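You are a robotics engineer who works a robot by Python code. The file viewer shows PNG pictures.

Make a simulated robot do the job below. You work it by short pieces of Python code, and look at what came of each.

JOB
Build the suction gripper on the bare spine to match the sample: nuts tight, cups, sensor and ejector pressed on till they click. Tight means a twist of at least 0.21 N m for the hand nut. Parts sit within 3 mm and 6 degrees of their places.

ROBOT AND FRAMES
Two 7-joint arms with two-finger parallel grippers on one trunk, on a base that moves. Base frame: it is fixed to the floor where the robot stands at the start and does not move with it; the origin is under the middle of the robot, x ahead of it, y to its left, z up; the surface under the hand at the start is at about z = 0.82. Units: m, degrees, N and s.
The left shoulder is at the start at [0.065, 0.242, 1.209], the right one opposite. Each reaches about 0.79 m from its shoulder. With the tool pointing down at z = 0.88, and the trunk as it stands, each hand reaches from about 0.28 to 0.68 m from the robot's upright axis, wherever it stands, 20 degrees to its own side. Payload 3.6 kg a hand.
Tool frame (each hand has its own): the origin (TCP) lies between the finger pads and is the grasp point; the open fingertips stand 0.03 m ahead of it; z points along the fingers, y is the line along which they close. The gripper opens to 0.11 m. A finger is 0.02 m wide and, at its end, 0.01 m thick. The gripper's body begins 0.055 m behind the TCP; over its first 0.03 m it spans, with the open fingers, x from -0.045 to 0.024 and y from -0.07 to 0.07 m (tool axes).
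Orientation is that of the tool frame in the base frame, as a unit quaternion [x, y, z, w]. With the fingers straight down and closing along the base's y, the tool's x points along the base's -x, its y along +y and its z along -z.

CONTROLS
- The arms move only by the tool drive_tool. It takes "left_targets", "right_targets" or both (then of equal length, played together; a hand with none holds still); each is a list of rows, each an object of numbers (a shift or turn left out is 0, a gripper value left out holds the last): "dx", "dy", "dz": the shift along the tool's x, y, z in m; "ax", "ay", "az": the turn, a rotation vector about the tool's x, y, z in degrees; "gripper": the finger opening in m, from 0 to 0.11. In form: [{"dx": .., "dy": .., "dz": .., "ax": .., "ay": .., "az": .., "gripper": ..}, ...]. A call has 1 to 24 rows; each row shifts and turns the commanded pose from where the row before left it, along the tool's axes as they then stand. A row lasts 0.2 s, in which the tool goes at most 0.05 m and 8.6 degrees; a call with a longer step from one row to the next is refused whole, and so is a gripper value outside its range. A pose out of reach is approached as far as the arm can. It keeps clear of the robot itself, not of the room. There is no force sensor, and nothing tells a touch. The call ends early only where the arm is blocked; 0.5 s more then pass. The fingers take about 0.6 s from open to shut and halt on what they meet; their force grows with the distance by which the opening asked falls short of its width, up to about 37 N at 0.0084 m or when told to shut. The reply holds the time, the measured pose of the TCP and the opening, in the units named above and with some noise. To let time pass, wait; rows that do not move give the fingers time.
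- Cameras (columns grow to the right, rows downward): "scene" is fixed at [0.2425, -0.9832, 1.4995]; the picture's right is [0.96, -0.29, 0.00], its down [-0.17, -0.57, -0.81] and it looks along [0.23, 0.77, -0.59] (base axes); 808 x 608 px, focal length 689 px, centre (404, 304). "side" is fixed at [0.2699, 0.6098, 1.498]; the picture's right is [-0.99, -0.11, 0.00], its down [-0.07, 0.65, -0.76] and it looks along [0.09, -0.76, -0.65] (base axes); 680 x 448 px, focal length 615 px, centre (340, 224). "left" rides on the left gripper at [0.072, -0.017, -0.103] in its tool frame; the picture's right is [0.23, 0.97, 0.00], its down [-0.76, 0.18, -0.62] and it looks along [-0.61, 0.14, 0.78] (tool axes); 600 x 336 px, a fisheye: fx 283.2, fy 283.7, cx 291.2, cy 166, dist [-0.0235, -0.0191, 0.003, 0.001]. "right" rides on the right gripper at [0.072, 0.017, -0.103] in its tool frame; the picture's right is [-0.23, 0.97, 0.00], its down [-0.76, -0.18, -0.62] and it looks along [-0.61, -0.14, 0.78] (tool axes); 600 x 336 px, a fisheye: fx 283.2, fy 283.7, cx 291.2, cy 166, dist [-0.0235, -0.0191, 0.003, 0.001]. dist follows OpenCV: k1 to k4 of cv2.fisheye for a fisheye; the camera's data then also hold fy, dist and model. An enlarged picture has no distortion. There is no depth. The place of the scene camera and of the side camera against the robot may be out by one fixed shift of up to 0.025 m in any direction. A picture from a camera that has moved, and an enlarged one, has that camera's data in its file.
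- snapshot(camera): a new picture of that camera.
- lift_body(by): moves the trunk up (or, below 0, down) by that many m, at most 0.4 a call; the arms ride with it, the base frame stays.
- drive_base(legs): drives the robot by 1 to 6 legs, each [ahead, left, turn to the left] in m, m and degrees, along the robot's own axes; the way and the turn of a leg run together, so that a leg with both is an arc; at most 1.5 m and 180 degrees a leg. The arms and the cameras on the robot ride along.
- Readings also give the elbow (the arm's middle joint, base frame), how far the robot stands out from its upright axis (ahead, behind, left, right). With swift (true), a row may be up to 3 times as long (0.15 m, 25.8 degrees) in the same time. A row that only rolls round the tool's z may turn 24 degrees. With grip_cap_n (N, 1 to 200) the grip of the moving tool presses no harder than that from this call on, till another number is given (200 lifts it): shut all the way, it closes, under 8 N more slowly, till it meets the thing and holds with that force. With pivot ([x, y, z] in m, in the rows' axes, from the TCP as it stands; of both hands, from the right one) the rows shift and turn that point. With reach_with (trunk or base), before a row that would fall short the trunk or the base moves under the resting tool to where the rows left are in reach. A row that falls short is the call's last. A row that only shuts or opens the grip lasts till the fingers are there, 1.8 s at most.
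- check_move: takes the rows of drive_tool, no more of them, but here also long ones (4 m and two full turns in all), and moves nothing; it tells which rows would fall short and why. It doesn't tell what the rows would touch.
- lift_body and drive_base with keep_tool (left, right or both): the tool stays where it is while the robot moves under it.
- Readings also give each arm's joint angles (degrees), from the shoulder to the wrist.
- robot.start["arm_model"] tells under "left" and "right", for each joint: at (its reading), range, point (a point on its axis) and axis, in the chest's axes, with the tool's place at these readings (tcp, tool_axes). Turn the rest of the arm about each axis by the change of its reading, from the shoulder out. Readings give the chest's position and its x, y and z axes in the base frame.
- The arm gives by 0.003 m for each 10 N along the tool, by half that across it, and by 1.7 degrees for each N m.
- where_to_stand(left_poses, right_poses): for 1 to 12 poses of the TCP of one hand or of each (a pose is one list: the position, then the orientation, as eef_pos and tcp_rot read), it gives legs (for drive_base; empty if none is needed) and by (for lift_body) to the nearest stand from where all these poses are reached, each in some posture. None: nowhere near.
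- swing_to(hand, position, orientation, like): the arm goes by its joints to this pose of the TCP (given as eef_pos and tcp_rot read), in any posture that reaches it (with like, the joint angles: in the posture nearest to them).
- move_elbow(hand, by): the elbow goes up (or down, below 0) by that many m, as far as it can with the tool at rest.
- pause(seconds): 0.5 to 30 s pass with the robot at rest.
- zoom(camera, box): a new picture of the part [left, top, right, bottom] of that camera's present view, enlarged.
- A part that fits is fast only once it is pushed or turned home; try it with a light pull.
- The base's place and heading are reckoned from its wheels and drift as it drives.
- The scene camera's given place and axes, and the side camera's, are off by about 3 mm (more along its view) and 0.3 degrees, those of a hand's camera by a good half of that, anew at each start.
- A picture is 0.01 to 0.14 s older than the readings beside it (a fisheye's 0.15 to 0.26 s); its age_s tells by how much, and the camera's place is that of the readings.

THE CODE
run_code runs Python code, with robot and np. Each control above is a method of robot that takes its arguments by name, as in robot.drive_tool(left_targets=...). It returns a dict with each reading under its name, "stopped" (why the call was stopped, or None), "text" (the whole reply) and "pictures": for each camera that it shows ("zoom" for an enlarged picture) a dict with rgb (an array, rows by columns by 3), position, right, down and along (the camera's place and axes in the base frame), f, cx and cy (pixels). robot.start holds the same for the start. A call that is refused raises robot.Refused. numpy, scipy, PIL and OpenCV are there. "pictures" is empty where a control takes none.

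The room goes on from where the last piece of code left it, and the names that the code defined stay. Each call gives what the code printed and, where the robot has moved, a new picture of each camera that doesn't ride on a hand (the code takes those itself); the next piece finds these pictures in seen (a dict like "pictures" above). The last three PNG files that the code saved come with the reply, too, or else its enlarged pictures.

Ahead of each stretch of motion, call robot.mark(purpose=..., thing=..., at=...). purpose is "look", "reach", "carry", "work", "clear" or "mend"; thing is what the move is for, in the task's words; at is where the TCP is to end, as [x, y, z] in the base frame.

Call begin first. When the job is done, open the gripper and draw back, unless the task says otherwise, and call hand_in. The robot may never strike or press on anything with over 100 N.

Request:
begin()

```text
The code runs in /workdir/runs/start0.
time: 0.0
left_eef_pos: [0.3431, -0.0657, 1.2137]
left_tcp_rot: [0.0, 1.0, 0.0, -0.001]
left_finger_gap: 0.11
left_joint angles: [132.3, 2.1, -89.9, 92.8, -90.0, 109.1, -124.4]
left_elbow: [0.3202, 0.2255, 1.388]
right_eef_pos: [0.3444, -0.4543, 1.1477]
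right_tcp_rot: [0.0, 1.0, 0.0, 0.0]
right_finger_gap: 0.11
right_joint angles: [62.9, 87.8, -29.4, 114.8, 163.9, -151.9, 91.9]
right_elbow: [0.1011, -0.5518, 1.2165]
trunk travel left (down, up): [-0.325, 0.439]
robot x, y, heading: [-0.0007, 0.0028, 0.2]
stands out: [0.407, 0.281, 0.299, 0.617]
chest position: [0.0459, 0.0009, 1.2116]
chest axes: [[0.9919, 0.0, -0.1268], [0.0, 1.0, 0.0002], [0.1268, -0.0002, 0.9919]]
at 0 s; pictures: scene, side
```

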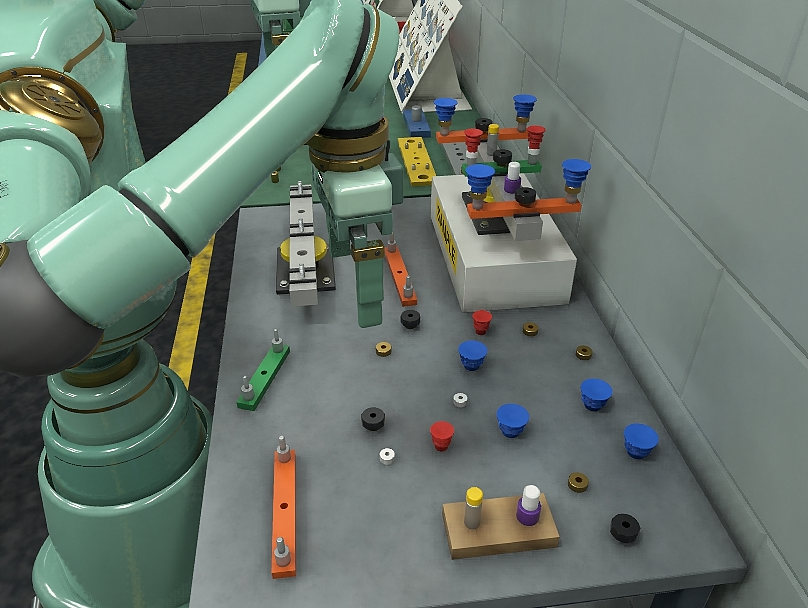

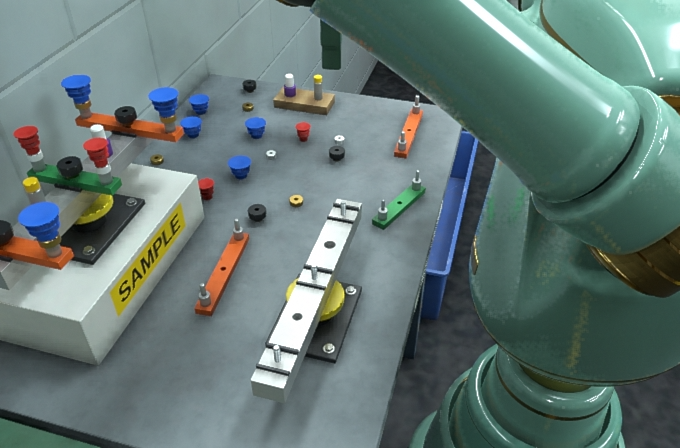

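```python
import json
print(robot.start.keys())
print(json.dumps(robot.start['arm_model'],indent=0,default=str)[:3000])
for k,p in robot.start['pictures'].items():
    print(k,{a:b for a,b in p.items() if a!='rgb'})
from PIL import Image
def sv(p,name): Image.fromarray(p['rgb']).save(name)
z=robot.zoom(camera='scene',box=[420,80,620,260]); print(z['text']); print({a:b for a,b in z['pictures']['zoom'].items() if a!='rgb'}); sv(z['pictures']['zoom'],'a.png')
z=robot.zoom(camera='side',box=[0,60,220,300]); sv(z['pictures']['zoom'],'b.png')
z=robot.zoom(camera='side',box=[180,180,440,410]); sv(z['pictures']['zoom'],'c.png')
```

```text
dict_keys(['stopped', 'text', 'time', 'left_eef_pos', 'left_tcp_rot', 'left_finger_gap', 'left_joint angles', 'left_elbow', 'right_eef_pos', 'right_tcp_rot', 'right_finger_gap', 'right_joint angles', 'right_elbow', 'trunk travel left (down, up)', 'robot x, y, heading', 'stands out', 'chest position', 'chest axes', 'pictures', 'arm_model'])
{
"left": {
"at": [
132.34,
2.09,
-89.87,
92.76,
-90.01,
109.07,
-124.42
],
"range": [
[
-66.0,
170.0
],
[
-23.0,
147.0
],
[
-147.0,
147.0
],
[
2.0,
144.0
],
[
-164.0,
164.0
],
[
-164.0,
164.0
],
[
-172.0,
172.0
]
],
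"point": [
[
0.0195,
0.174,
0.0002
],
[
0.0195,
0.242,
0.0002
],
[
0.0886,
0.2454,
0.0632
],
[
0.2506,
0.2243,
0.211
],
[
0.2712,
0.1318,
0.2301
],
[
0.2692,
-0.064,
0.2289
],
[
0.2762,
-0.0641,
0.1744
]
],
"axis": [
[
0.0,
-1.0,
0.0002
],
[
-0.6738,
0.0002,
0.7389
],
[
-0.7384,
-0.0366,
-0.6733
],
[
0.6738,
-0.0025,
-0.7389
],
[
0.0102,
0.9999,
0.0059
],
[
0.6447,
0.4901,
0.5866
],
[
-0.1271,
0.0006,
0.9919
]
],
"slides": [
false,
false,
false,
false,
false,
false,
false
],
"tcp": [
0.2933,
-0.0641,
0.0405
],
"tool_axes": [
[
-0.9919,
-0.0005,
-0.1271
],
[
-0.0004,
1.0,
-0.0007
],
[
0.1271,
-0.0006,
-0.9919
]
]
},
"right": {
"at": [
62.94,
87.83,
-29.4,
114.77,
163.86,
-151.86,
91.91
],
"range": [
[
-66.0,
170.0
],
[
-23.0,
147.0
],
[
-147.0,
147.0
],
[
2.0,
144.0
],
[
-164.0,
164.0
],
[
-164.0,
164.0
],
[
-172.0,
172.0
]
],
"point": [
[
0.0195,
-0.1734,
0.0003
],
[
0.0195,
-0.2414,
0.0003
],
[
0.0226,
-0.3349,
-0.0013
],
[
0.0542,
-0.5526,
0.0111
],
[
0.1337,
-0.5387,
0.0644
],
[
0.2791,
-0.4534,
0.1641
],
[
0.2861,
-0.4535,
0.1095
]
],
"axis": [
[
0.0,
-1.0,
0.0002
],
[
-0.4545,
-0.0002,
-0.8907
],
[
0.0336,
-0.9993,
-0.0169
],
[
-0.5523,
-0.0327,
0.833
],
[
0.7423,
0.4356,
0.5092
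],
[
0.922,
0.0286,
-0.3861
],
[
0.1271,
-0.0006,
-0.9919
]
],
"slides": [
false,
false,
false,
false,
false,
false,
false
],
"tcp": [
0.3032,
-0.4535,
-0.0244
],
"tool_axes": [
[
-0.9919,
0.0,
-0.1271
],
[
0.0001,
1.0,
-0.0006
],
[
0.1271,
-0.0006,
-0.9919
]
]
}
}
scene {'position': array([ 0.2425, -0.9832,  1.4995]), 'right': array([ 0.9567, -0.2911,  0.    ]), 'down': array([-0.1722, -0.566 , -0.8062]), 'along': array([ 0.2347,  0.7713, -0.5917]), 'f': 688.9, 'cx': 404.0, 'cy': 304.0, 'age_s': 0.07}
right {'position': array([ 0.2723, -0.4366,  1.2499]), 'right': array([2.262e-01, 9.740e-01, 1.000e-04]), 'down': array([ 0.7626, -0.1772,  0.6223]), 'along': array([ 0.6061, -0.1406, -0.7829]), 'f': 283.2, 'cx': 291.2, 'cy': 166.0, 'fy': 283.7, 'dist': array([-0.0235, -0.0191,  0.003 ,  0.001 ]), 'model': 'fisheye', 'age_s': 0.217}
left {'position': array([ 0.27  , -0.0823,  1.3162]), 'right': array([-0.227 ,  0.9739, -0.001 ]), 'down': array([0.761 , 0.178 , 0.6237]), 'along': array([ 0.6077,  0.1409, -0.7816]), 'f': 283.2, 'cx': 291.2, 'cy': 166.0, 'fy': 283.7, 'dist': array([-0.0235, -0.0191,  0.003 ,  0.001 ]), 'model': 'fisheye', 'age_s': 0.197}
side {'position': array([0.2699, 0.6098, 1.498 ]), 'right': array([-0.9936, -0.1131,  0.    ]), 'down': array([-0.0735,  0.6454, -0.7603]), 'along': array([ 0.086 , -0.7554, -0.6496]), 'f': 615.4, 'cx': 340.0, 'cy': 224.0, 'age_s': 0.122}
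3.38 times; it has an f, cx and cy of its own
{'position': array([ 0.2425, -0.9832,  1.4995]), 'right': array([ 0.9567, -0.2911,  0.    ]), 'down': array([-0.1722, -0.566 , -0.8062]), 'along': array([ 0.2347,  0.7713, -0.5917]), 'f': 2327.0, 'cx': 12.2, 'cy': 756.6, 'age_s': 0.07}
at 0 s; pictures: a.png, b.png, c.png
```

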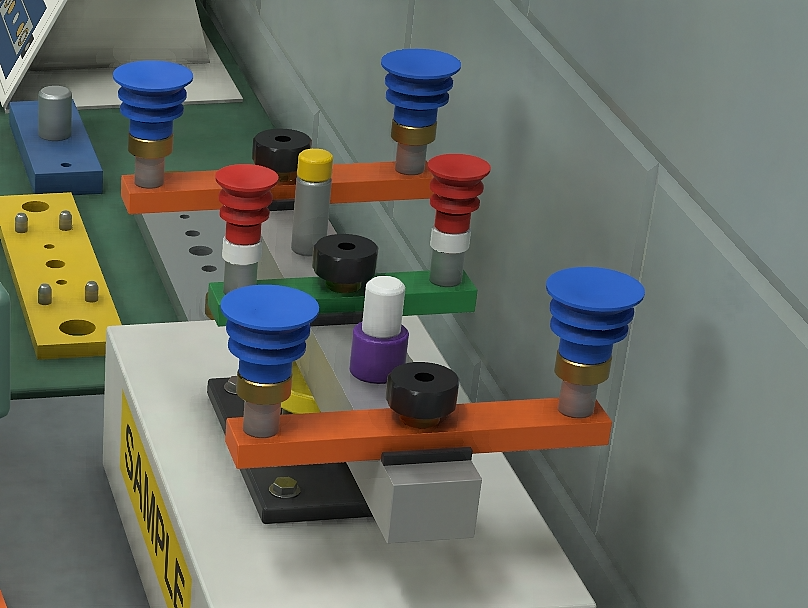

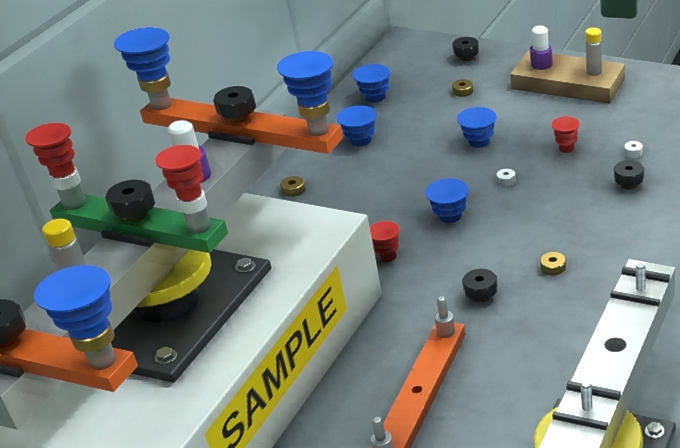

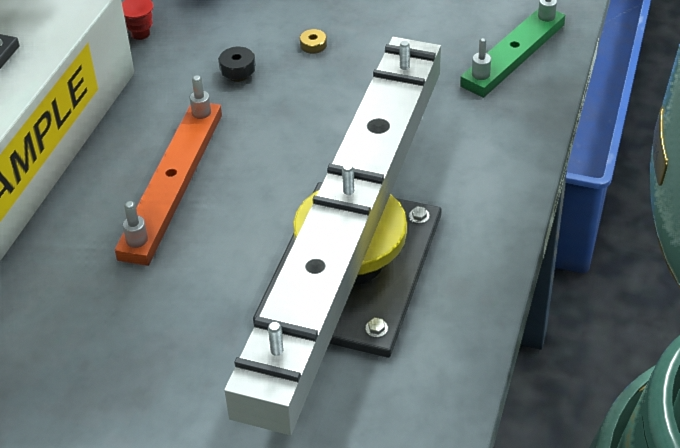

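```python
Z={}
def zm(cam,box,name):
    z=robot.zoom(camera=cam,box=box)['pictures']['zoom']; Z[name]=z; sv(z,name+'.png'); return z
zm('scene',[360,0,500,120],'a')
sv(robot.start['pictures']['left'],'b.png')
sv(robot.start['pictures']['right'],'c.png')
```

```text
at 0 s; pictures: a.png, b.png, c.png
```

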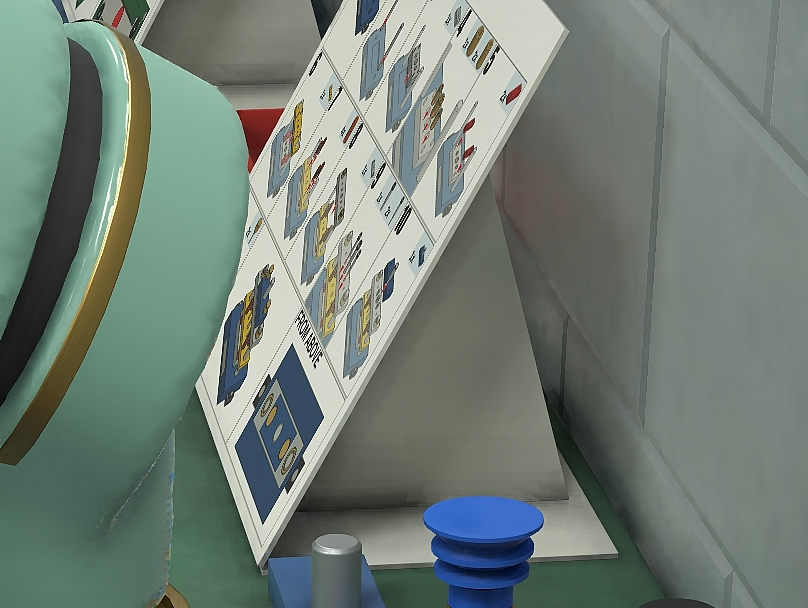

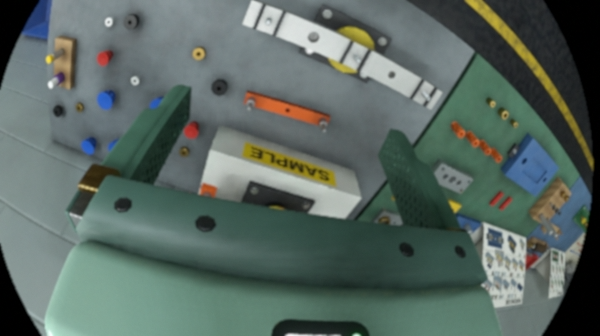

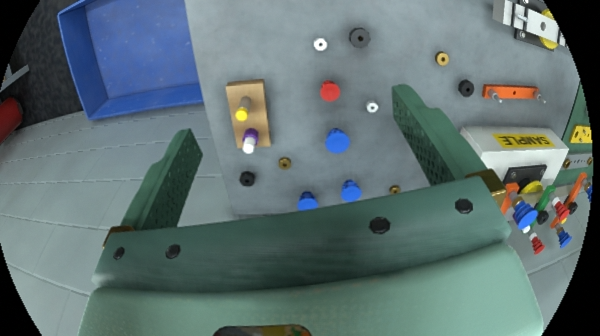

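```python
zm('scene',[430,460,570,565],'s1')
zm('scene',[350,295,510,415],'s2')
zm('scene',[490,305,670,470],'s3')
```

```text
at 0 s; pictures: s1.png, s2.png, s3.png
```

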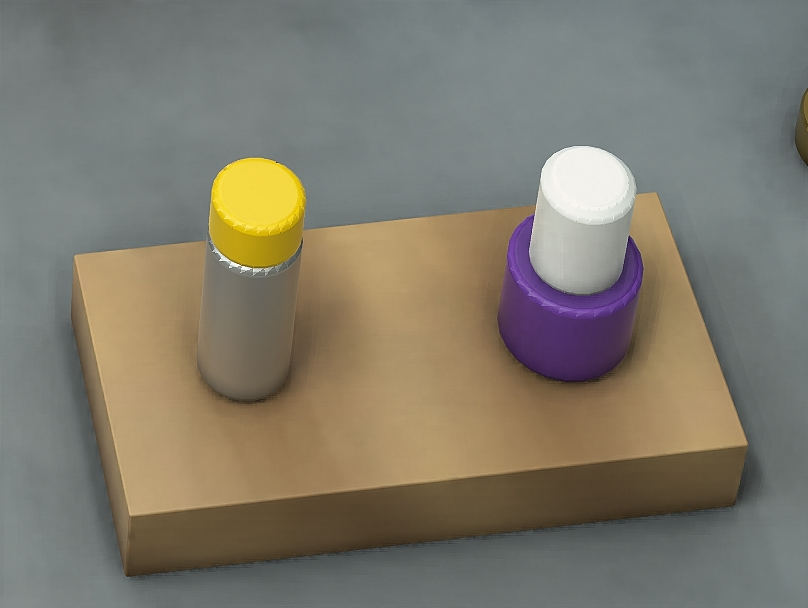

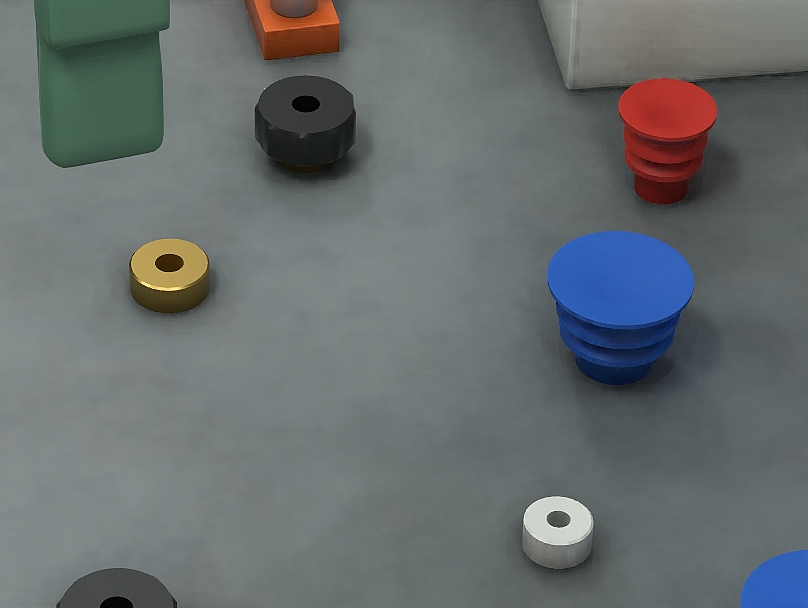

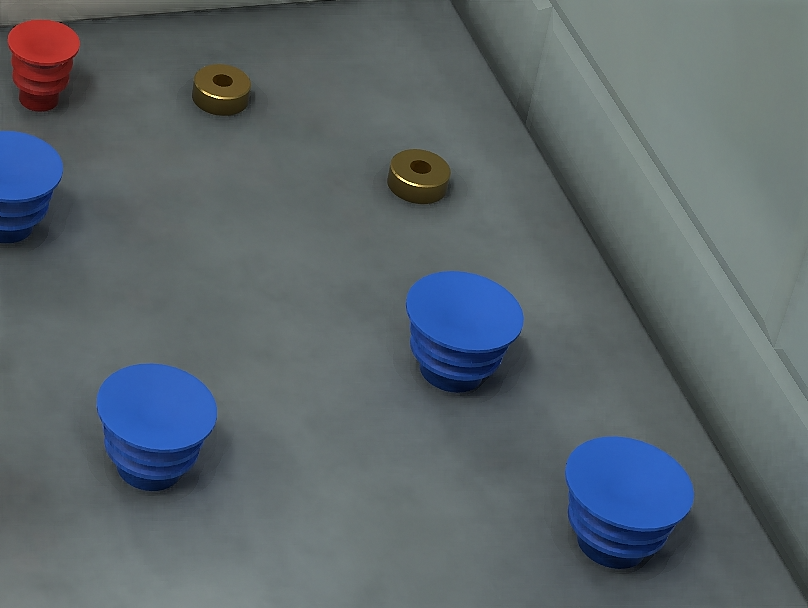

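```python
z=zm('left',[230,0,450,120],'l1'); print({a:b for a,b in z.items() if a!='rgb'}, z['rgb'].shape)
z=zm('right',[210,20,400,200],'r1')
z=zm('right',[400,0,600,130],'r2')
```

```text
{'position': array([ 0.27  , -0.0823,  1.3162]), 'right': array([-0.227 ,  0.9739, -0.001 ]), 'down': array([0.761 , 0.178 , 0.6237]), 'along': array([ 0.6077,  0.1409, -0.7816]), 'f': 594.1, 'cx': 150.2, 'cy': 583.8, 'age_s': 0.197} (600, 600, 3)
at 0 s; pictures: l1.png, r1.png, r2.png
```

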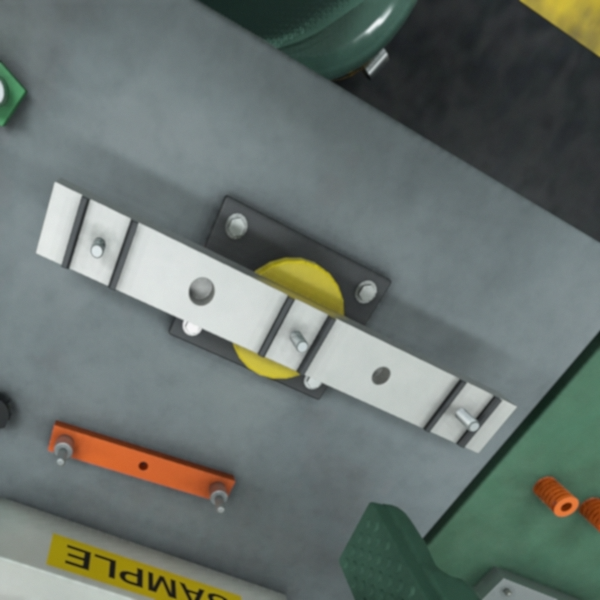

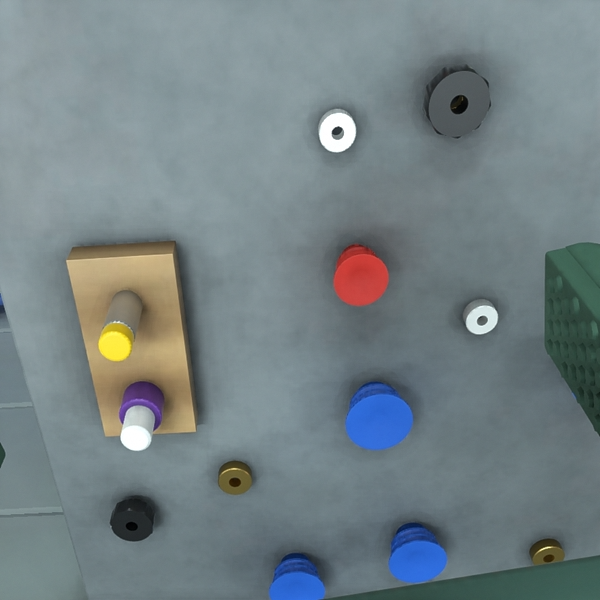

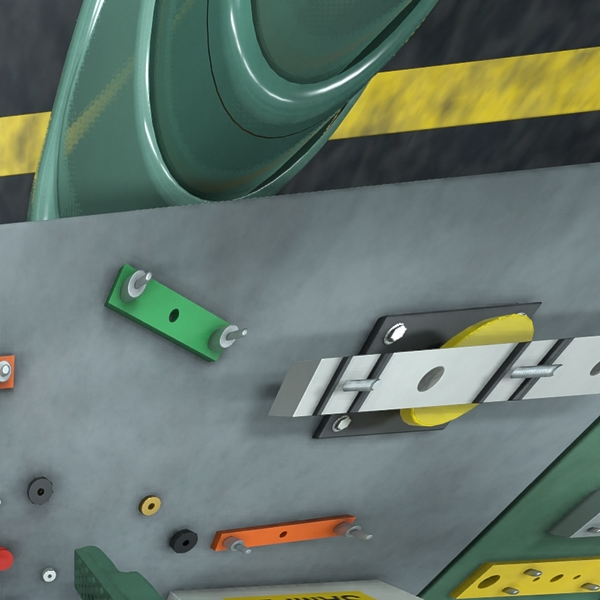

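```python
zm('scene',[230,175,400,310],'s4')
zm('scene',[200,315,335,420],'s5')
zm('scene',[200,425,410,585],'s6')
```

```text
at 0 s; pictures: s4.png, s5.png, s6.png
```

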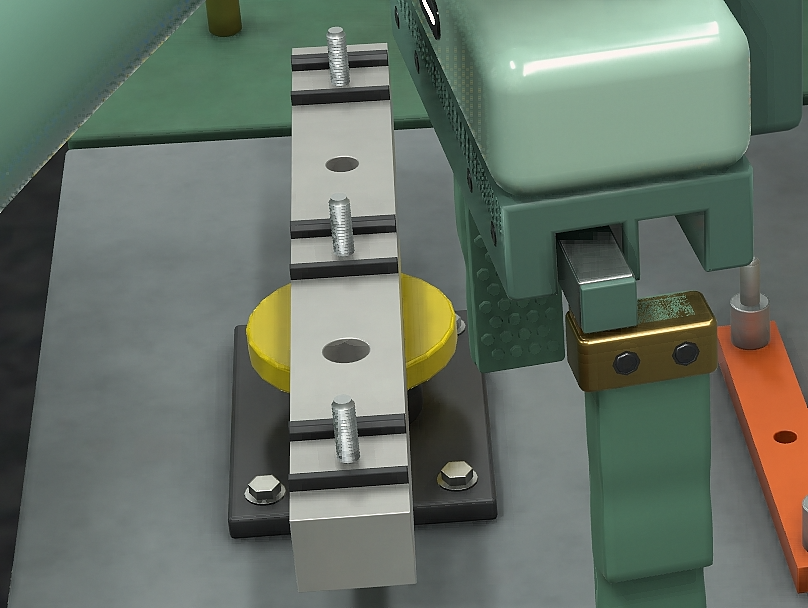

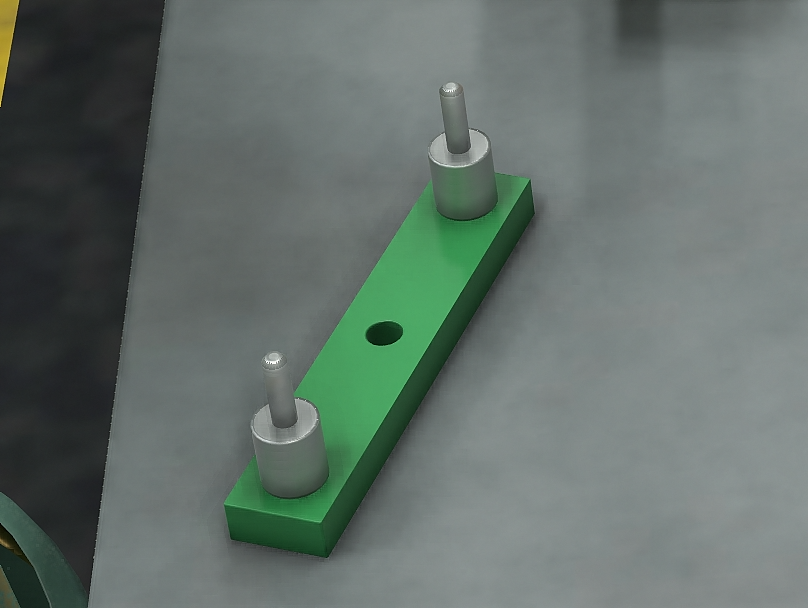

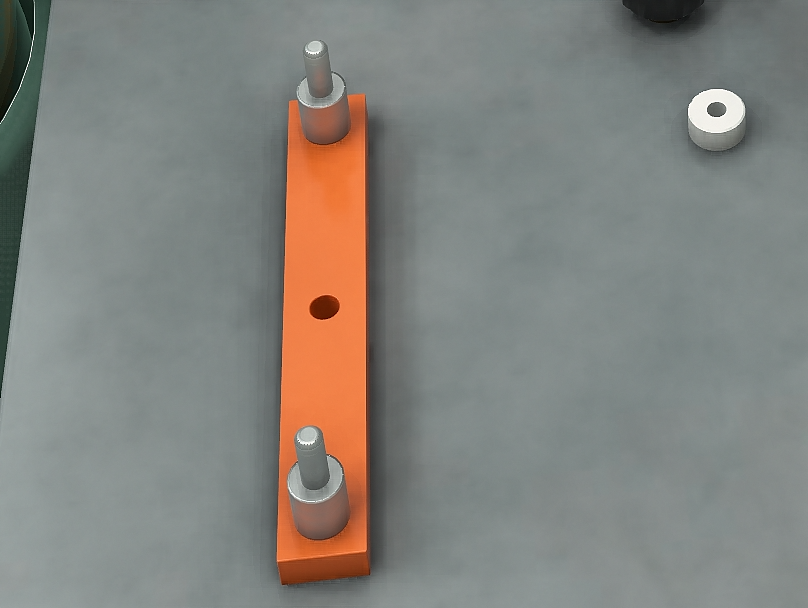

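```python
import cv2
from scipy.spatial.transform import Rotation as Rot
from scipy.optimize import least_squares
np.set_printoptions(precision=4,suppress=True,linewidth=150)
def camR(p):
    M=np.array([p['right'],p['down'],p['along']],float)
    u,s,vt=np.linalg.svd(M); return u@vt
def cray(p,u,v):
    if p.get('model')=='fisheye':
        K=np.array([[p['f'],0,p['cx']],[0,p['fy'],p['cy']],[0,0,1.]])
        x=cv2.fisheye.undistortPoints(np.array([[[u,v]]],float),K,np.array(p['dist'],float))[0,0]
        d=np.array([x[0],x[1],1])
    else: d=np.array([(u-p['cx'])/p['f'],(v-p['cy'])/p['f'],1])
    return d/np.linalg.norm(d)
def ray(p,u,v): return np.array(p['position'],float), camR(p).T@cray(p,u,v)
def proj(p,P):
    P=np.atleast_2d(np.array(P,float)); c=(P-p['position'])@camR(p).T
    if p.get('model')=='fisheye':
        K=np.array([[p['f'],0,p['cx']],[0,p['fy'],p['cy']],[0,0,1.]])
        r=cv2.fisheye.projectPoints(c[None],np.zeros(3),np.zeros(3),K,np.array(p['dist'],float))[0][0]
    else: r=np.c_[p['f']*c[:,0]/c[:,2]+p['cx'],p['f']*c[:,1]/c[:,2]+p['cy']]
    return r[0] if len(r)==1 else r
def tri(obs):
    A=np.zeros((3,3));b=np.zeros(3);rs=[]
    for p,u,v in obs:
        o,d=ray(p,u,v);M=np.eye(3)-np.outer(d,d);A+=M;b+=M@o;rs.append((o,M))
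    X=np.linalg.solve(A,b); return X,[round(1000*np.linalg.norm(M@(X-o)),1) for o,M in rs]
def onz(p,u,v,z):
    o,d=ray(p,u,v); return o+d*(z-o[2])/d[2]
S0=robot.start['pictures']
print('studA',tri([(Z['l1'],97,248),(Z['r2'],376,385)]),tri([(Z['s4'],343,402),(S0['side'],343,203)]))
print('studB',tri([(Z['l1'],303,346),(Z['r2'],558,369)]),tri([(Z['s4'],340,201),(S0['side'],314,268)]))
print('holeE',tri([(Z['l1'],201,290),(Z['r2'],430,379)]),tri([(Z['s4'],346,350),(S0['side'],330,244.5)]))
print('holeS',tri([(Z['s4'],342,163),(S0['side'],297,316.5)]))
print('bar hole',tri([(Z['l1'],143,465),(Z['r2'],283,534)]),tri([(Z['s4'],785,437),(S0['side'],223,268)]))
print('green hole',tri([(Z['s5'],384,333),(S0['side'],399,203)]),tri([(Z['s5'],384,333),(Z['r2'],174,315)]))
```

```text
studA (array([ 0.3386, -0.0985,  0.9254]), [np.float64(0.4), np.float64(0.4)]) (array([ 0.3477, -0.0988,  0.9302]), [np.float64(1.6), np.float64(1.6)])
studB (array([0.3618, 0.039 , 0.9253]), [np.float64(0.9), np.float64(0.9)]) (array([0.3709, 0.0399, 0.9289]), [np.float64(1.8), np.float64(1.8)])
holeE (array([ 0.3501, -0.0306,  0.9023]), [np.float64(0.3), np.float64(0.3)]) (array([ 0.3588, -0.0306,  0.9079]), [np.float64(1.7), np.float64(1.7)])
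holeS (array([0.3825, 0.1073, 0.9081]), [np.float64(1.0), np.float64(1.0)])
bar hole (array([ 0.5125, -0.0327,  0.8354]), [np.float64(0.5), np.float64(0.5)]) (array([ 0.5228, -0.033 ,  0.8404]), [np.float64(1.0), np.float64(1.0)])
green hole (array([ 0.264 , -0.2226,  0.8395]), [np.float64(1.3), np.float64(1.3)]) (array([ 0.2602, -0.2298,  0.8467]), [np.float64(4.9), np.float64(4.9)])
at 0 s; pictures: none, as the robot has not moved
```

```python
from scipy import ndimage as ndi
from scipy.optimize import minimize
from PIL import ImageDraw
px={ # scene px , side px (top centres)
'brass1':((383.5,347),(296,199)),'brass2':((530.5,327),(157,158)),'brass3':((584,350.5),None),'brass4':((578,479),(248,105)),
'white1':((460.5,397.5),(271,152.5)),'white2':((387,453.5),(339.5,137.5)),
'nut1':((410.5,315.5),(257.5,209)),'nut2':((373,414.5),(337,151)),'nut3':((626,523),(249.5,83)),
'blue1':((472.5,350),(239.5,162)),'blue2':((513,414),(256,123)),'blue3':((597,388),(191,122)),'blue4':((642,434),(199,99.5)),
'red1':((483,316.5),(206,183)),'red2':((442,429.5),(303.5,127)),
'sensor':((475,493),(318.5,78)),'ejector':((532,491),(290,76)),
'holeO1':((395,272),(223,268)),'holeO2':((284,506),(409,130.5)),'holeG':((264.5,372.5),(399,203)),
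'holeE':((302.5,253),(330,244.5)),'holeS':((302,211.5),(297,316.5))}
off=np.array([0.009,0,0.005])
R0={}
for k,(a,b) in px.items():
    if b is None: X=onz(S0['scene'],*a,R0['brass2'][2]+off[2]);e=None
    else: X,e=tri([(S0['scene'],*a),(S0['side'],*b)])
    R0[k]=X-off; print(k,R0[k],e)
```

```text
brass1 [ 0.4333 -0.2162  0.8328] [np.float64(1.6), np.float64(1.6)]
brass2 [ 0.6707 -0.2554  0.8612] [np.float64(19.2), np.float64(19.2)]
brass3 [ 0.6972 -0.3391  0.8612] None
brass4 [ 0.5897 -0.5244  0.8338] [np.float64(2.3), np.float64(2.3)]
white1 [ 0.5047 -0.3517  0.8337] [np.float64(1.8), np.float64(1.8)]
white2 [ 0.381  -0.4185  0.8338] [np.float64(2.1), np.float64(2.1)]
nut1 [ 0.4902 -0.1683  0.8442] [np.float64(2.0), np.float64(2.0)]
nut2 [ 0.3791 -0.357   0.8431] [np.float64(2.5), np.float64(2.5)]
nut3 [ 0.6041 -0.6027  0.8445] [np.float64(3.2), np.float64(3.2)]
blue1 [ 0.5475 -0.2851  0.8543] [np.float64(1.5), np.float64(1.5)]
blue2 [ 0.5484 -0.4208  0.855 ] [np.float64(3.1), np.float64(3.1)]
blue3 [ 0.6765 -0.4095  0.8554] [np.float64(2.6), np.float64(2.6)]
blue4 [ 0.6874 -0.4999  0.8552] [np.float64(3.2), np.float64(3.2)]
red1 [ 0.591  -0.2165  0.8546] [np.float64(2.3), np.float64(2.3)]
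red2 [ 0.4527 -0.4181  0.8536] [np.float64(2.8), np.float64(2.8)]
sensor [ 0.4415 -0.55    0.8926] [np.float64(3.6), np.float64(3.6)]
ejector [ 0.5037 -0.5621  0.8876] [np.float64(3.3), np.float64(3.3)]
holeO1 [ 0.5096 -0.0305  0.8366] [np.float64(2.6), np.float64(2.6)]
holeO2 [ 0.2454 -0.4596  0.8336] [np.float64(2.1), np.float64(2.1)]
holeG [ 0.2553 -0.2227  0.8344] [np.float64(1.6), np.float64(1.6)]
holeE [ 0.35   -0.0311  0.9025] [np.float64(1.9), np.float64(1.9)]
holeS [0.3741 0.1066 0.9025] [np.float64(1.6), np.float64(1.6)]
at 0 s; pictures: none, as the robot has not moved
```

```python
R0['brass3']=tri([(S0['scene'],584,350.5),(S0['side'],157,158)])[0]-off
R0['brass2']=onz(S0['scene'],530.5,327,0.833+off[2])-off
print(R0['brass2'],R0['brass3'])
SZ={'scene':(808,608),'side':(680,448),'left':(600,336),'right':(600,336)}
def zoom_at(cam,P,half=None,base=None):
    if base is None: base=robot.snapshot(camera=cam)['pictures'][cam] if cam in('left','right') else S0[cam]
    u,v=proj(base,P); W,H=SZ[cam]
    if half is None: half={'scene':50,'side':37,'left':28,'right':28}[cam]
    hw=half*(W/H if cam in('scene','side') else 1)
    u=np.clip(u,hw,W-hw);v=np.clip(v,half,H-half)
    return robot.zoom(camera=cam,box=[int(round(u-hw)),int(round(v-half)),int(round(u+hw)),int(round(v+half))])['pictures']['zoom']
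def grads(p,sig=1.5):
    key=('g',sig)
    if key not in p:
        im=np.sqrt(p['rgb'].astype(float)/255)*255
        p[key]=[(ndi.gaussian_filter(im[...,c],sig,order=(0,1)),ndi.gaussian_filter(im[...,c],sig,order=(1,0))) for c in range(3)]
    return p[key]
def circ(C,r,th): return np.c_[C[0]+r*np.cos(th),C[1]+r*np.sin(th),np.full(len(th),C[2])]
TH=np.linspace(0,2*np.pi,72,endpoint=False)
def escore(p,uv,n,sig):
    g=grads(p,sig); s=0
    for gx,gy in g:
        a=ndi.map_coordinates(gx,[uv[:,1],uv[:,0]],order=1);b=ndi.map_coordinates(gy,[uv[:,1],uv[:,0]],order=1)
        s=s+(a*n[:,0]+b*n[:,1])**2
    return np.mean(s**0.25)
def cscore(p,C,rs,sig,th=TH):
    s=0
    for r in rs:
        uv=proj(p,circ(C,r,th)); t=proj(p,circ(C,r,th+0.01))-uv; t/=np.linalg.norm(t,axis=1)[:,None]
        s+=escore(p,uv,np.c_[t[:,1],-t[:,0]],sig)
    return s
def fitc(p,C,rs,search=0.004,fitr=True,sig=1.5,th=TH):
    C=np.array(C,float); rs=np.atleast_1d(rs).astype(float)
    best=None; st=max(search/8,0.0003)
    for dx in np.arange(-search,search+1e-9,st):
        for dy in np.arange(-search,search+1e-9,st):
            s=cscore(p,C+[dx,dy,0],rs,sig*2,th[::2])
            if best is None or s>best[0]: best=(s,dx,dy)
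    x0=np.r_[best[1]*1e3,best[2]*1e3,np.zeros(len(rs) if fitr else 0)]
    f=lambda x:-cscore(p,C+[x[0]/1e3,x[1]/1e3,0],rs+(x[2:]/1e3 if fitr else 0),sig,th)
    r=minimize(f,x0,method='Nelder-Mead',options=dict(initial_simplex=np.vstack([x0,x0+0.3*np.eye(len(x0))]),xatol=0.005,fatol=1e-4))
    return C+[r.x[0]/1e3,r.x[1]/1e3,0], rs+(r.x[2:]/1e3 if fitr else 0), -r.fun
def tile(p,P,hm=0.025,circles=(),pts=(),size=200,label='',lines=()):
    u,v=proj(p,P); d=np.dot(np.array(P)-p['position'],camR(p)[2]); h=hm*p['f']/d; k=size/(2*h)
    M=np.array([[k,0,size/2-k*u],[0,k,size/2-k*v]])
    im=cv2.warpAffine(np.ascontiguousarray(p['rgb']),M,(size,size),flags=cv2.INTER_CUBIC)
    T=lambda uv:np.round((np.atleast_2d(uv)@M[:,:2].T+M[:,2])*16).astype(np.int32)
    for C,r in circles:
        for q in T(proj(p,circ(C,r,TH[::2]))): cv2.circle(im,tuple(map(int,q)),10,(255,0,255),-1,cv2.LINE_AA,4)
    for Q in pts: cv2.circle(im,tuple(map(int,T(proj(p,Q))[0])),24,(0,255,0),-1,cv2.LINE_AA,4)
    for L in lines: cv2.polylines(im,[T(proj(p,L))],False,(0,255,255),1,cv2.LINE_AA,4)
    cv2.putText(im,label,(2,12),cv2.FONT_HERSHEY_SIMPLEX,0.4,(255,255,0),1,cv2.LINE_AA)
    return im
def mont(ts,name,n=6):
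    ts=list(ts); 
    while len(ts)%n and len(ts)>n: ts.append(np.zeros_like(ts[0]))
    Image.fromarray(np.vstack([np.hstack(ts[i:i+n]) for i in range(0,len(ts),n)])).save(name)
RAD={'brass':[0.003,0.010],'white':[0.003,0.008],'nut':[0.004],'blue':[0.02],'red':[0.0135],'holeO':[0.004],'holeG':[0.004],'holeE':[0.008],'holeS':[0.0065]}
def rad(k):
    for a in RAD:
        if k.startswith(a): return RAD[a]
ZZ={}
import time; t=time.time()
for cam in ['scene','side','right','left']:
    for k,P in R0.items():
        if rad(k) is None: continue
        Pp=P+(off if cam in('scene','side') else 0)
        u,v=proj(S0[cam],Pp); W,H=SZ[cam]
        if 5<u<W-5 and 5<v<H-5:
            try: ZZ[cam,k]=zoom_at(cam,Pp,base=S0[cam])
            except Exception as e: print(cam,k,e)
print(time.time()-t,len(ZZ))
for cam in ['scene','right','left']:
    mont([tile(z,R0[k]+(off if c in('scene','side') else 0),circles=[(R0[k]+(off if c in('scene','side') else 0),r) for r in rad(k)],label=k) for (c,k),z in ZZ.items() if c==cam],cam+'.png')
```

```text
[ 0.6662 -0.2358  0.833 ] [ 0.7158 -0.3112  0.8327]
126.32001161575317 76
at 0 s; pictures: scene.png, right.png, left.png
```

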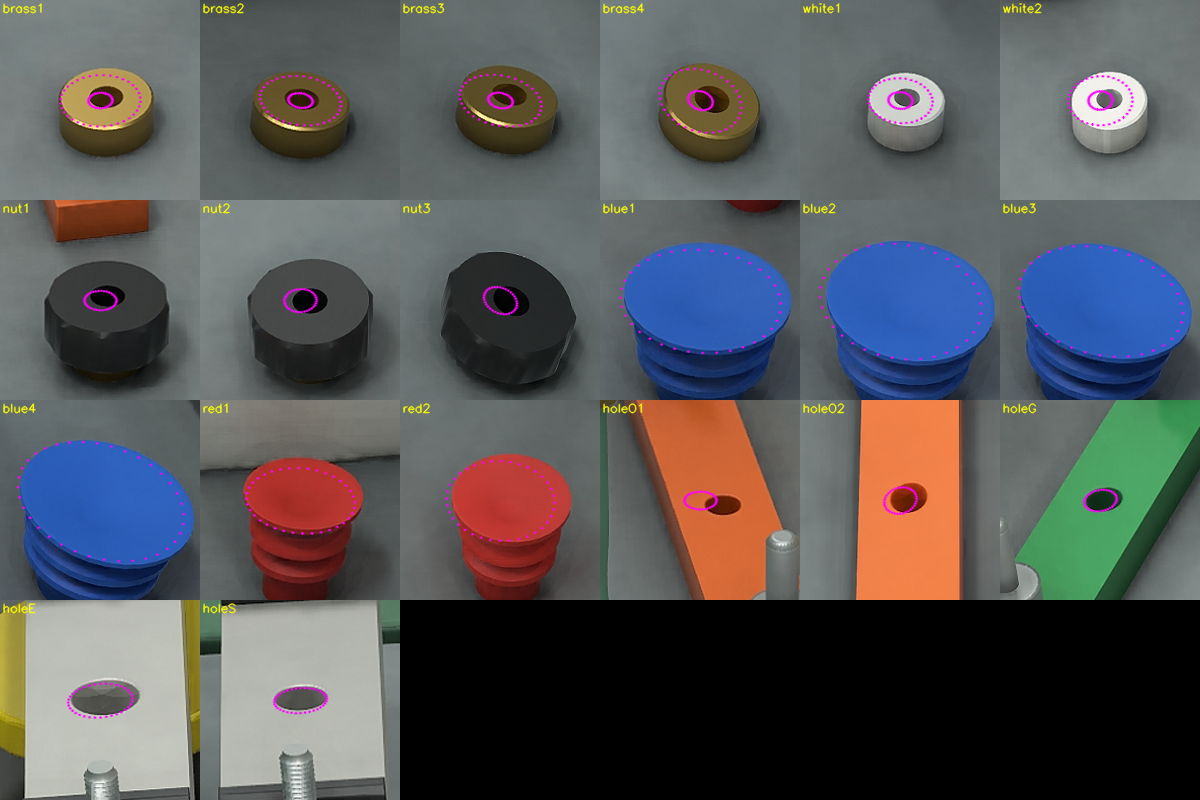

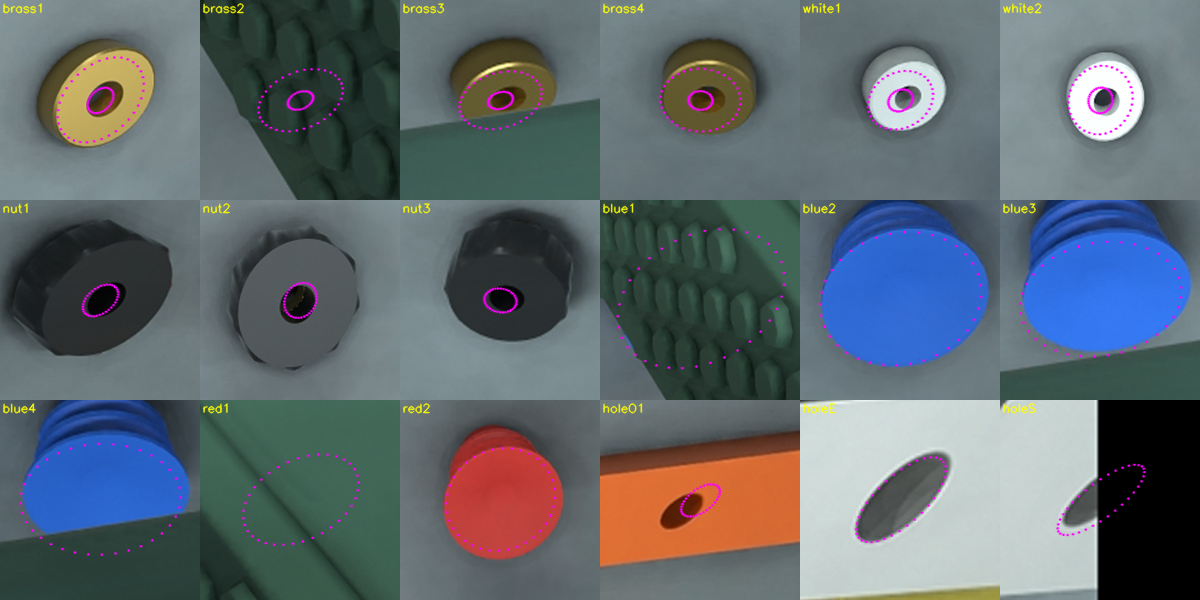

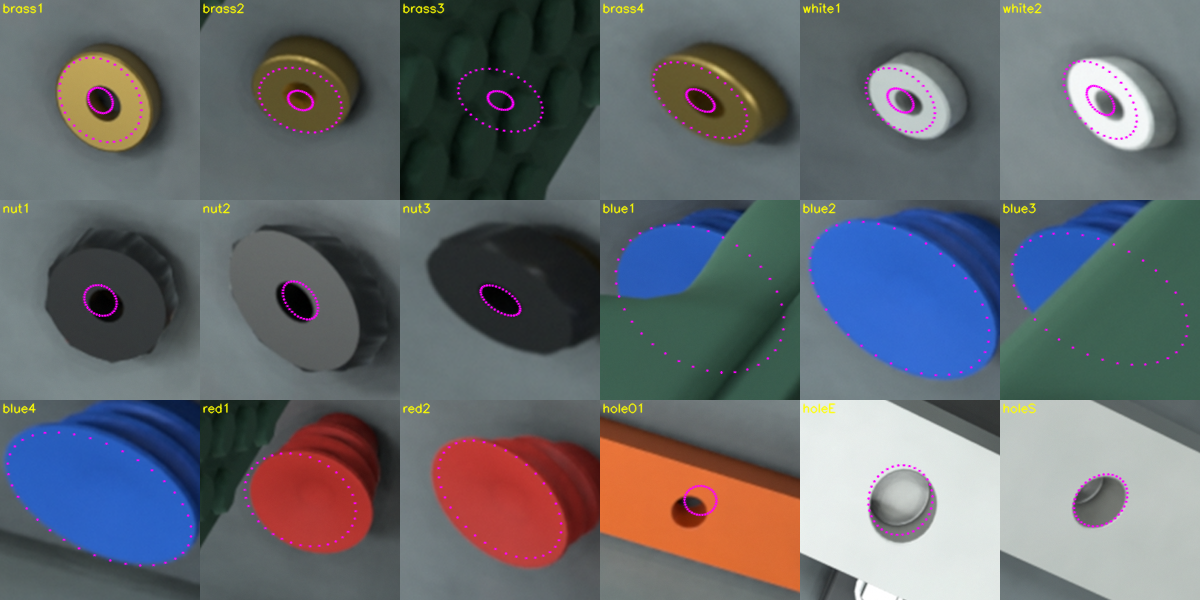

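```python
RAD={'brass':[0.004,0.0112],'white':[0.0034,0.009],'nut':[0.0043],'blue':[0.0205],'red':[0.0145],'holeO':[0.0043],'holeG':[0.0043],'holeE':[0.0085],'holeS':[0.0068]}
bad={('right','brass2'),('right','brass3'),('right','blue1'),('right','blue4'),('right','red1'),('right','holeS'),('left','brass3'),('left','blue1'),('left','blue3'),('side','brass2'),('side','red1')}
FIT={}
t=time.time()
for (c,k),z in ZZ.items():
    if (c,k) in bad: continue
    P=R0[k]+(off if c in('scene','side') else 0)
    FIT[c,k]=fitc(z,P,rad(k),search=0.006 if k=='holeO1' else 0.004)
print(time.time()-t)
for k in R0:
    print(k,[(c,np.round(FIT[c,k][1]*1e3,2).tolist()) for c in SZ if (c,k) in FIT])
for i,cams in enumerate([['scene'],['side'],['right','left']]):
    mont([tile(ZZ[c,k],f[0],circles=[(f[0],r) for r in f[1]],label=c+k) for (c,k),f in FIT.items() if c in cams],f'm{i}.png')
```

```text
27.272452354431152
brass1 [('scene', [4.22, 11.29]), ('side', [4.06, 11.49]), ('left', [4.12, 11.34]), ('right', [4.19, 11.3])]
brass2 [('scene', [4.2, 11.36]), ('left', [3.82, 11.95])]
brass3 [('scene', [4.21, 11.36]), ('side', [4.06, 11.26])]
brass4 [('scene', [4.22, 11.31]), ('side', [3.96, 12.06]), ('left', [3.82, 12.0]), ('right', [4.15, 11.27])]
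white1 [('scene', [3.17, 9.41]), ('side', [3.02, 9.35]), ('left', [3.03, 9.41]), ('right', [3.16, 9.35])]
white2 [('scene', [3.16, 9.41]), ('side', [2.96, 9.45]), ('left', [2.98, 9.39]), ('right', [3.14, 9.38])]
nut1 [('scene', [4.31]), ('side', [4.15]), ('left', [4.16]), ('right', [4.27])]
nut2 [('scene', [4.33]), ('side', [4.09]), ('left', [4.06]), ('right', [4.31])]
nut3 [('scene', [4.35]), ('side', [4.06]), ('left', [3.87]), ('right', [4.21])]
blue1 [('scene', [20.89]), ('side', [20.89])]
blue2 [('scene', [20.87]), ('side', [20.8]), ('left', [20.85]), ('right', [20.76])]
blue3 [('scene', [20.85]), ('side', [20.91]), ('right', [20.83])]
blue4 [('scene', [20.87]), ('side', [20.85]), ('left', [21.0])]
red1 [('scene', [14.93]), ('left', [14.95])]
red2 [('scene', [14.93]), ('side', [14.95]), ('left', [14.95]), ('right', [14.92])]
sensor []
ejector []
holeO1 [('scene', [4.42]), ('side', [4.38]), ('left', [4.31]), ('right', [4.31])]
holeO2 [('scene', [4.51]), ('side', [4.28])]
holeG [('scene', [4.48]), ('side', [4.39])]
holeE [('scene', [8.36]), ('side', [8.4]), ('left', [8.47]), ('right', [8.21])]
holeS [('scene', [6.3]), ('side', [6.48]), ('left', [6.39])]
at 0 s; pictures: m0.png, m1.png, m2.png
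```

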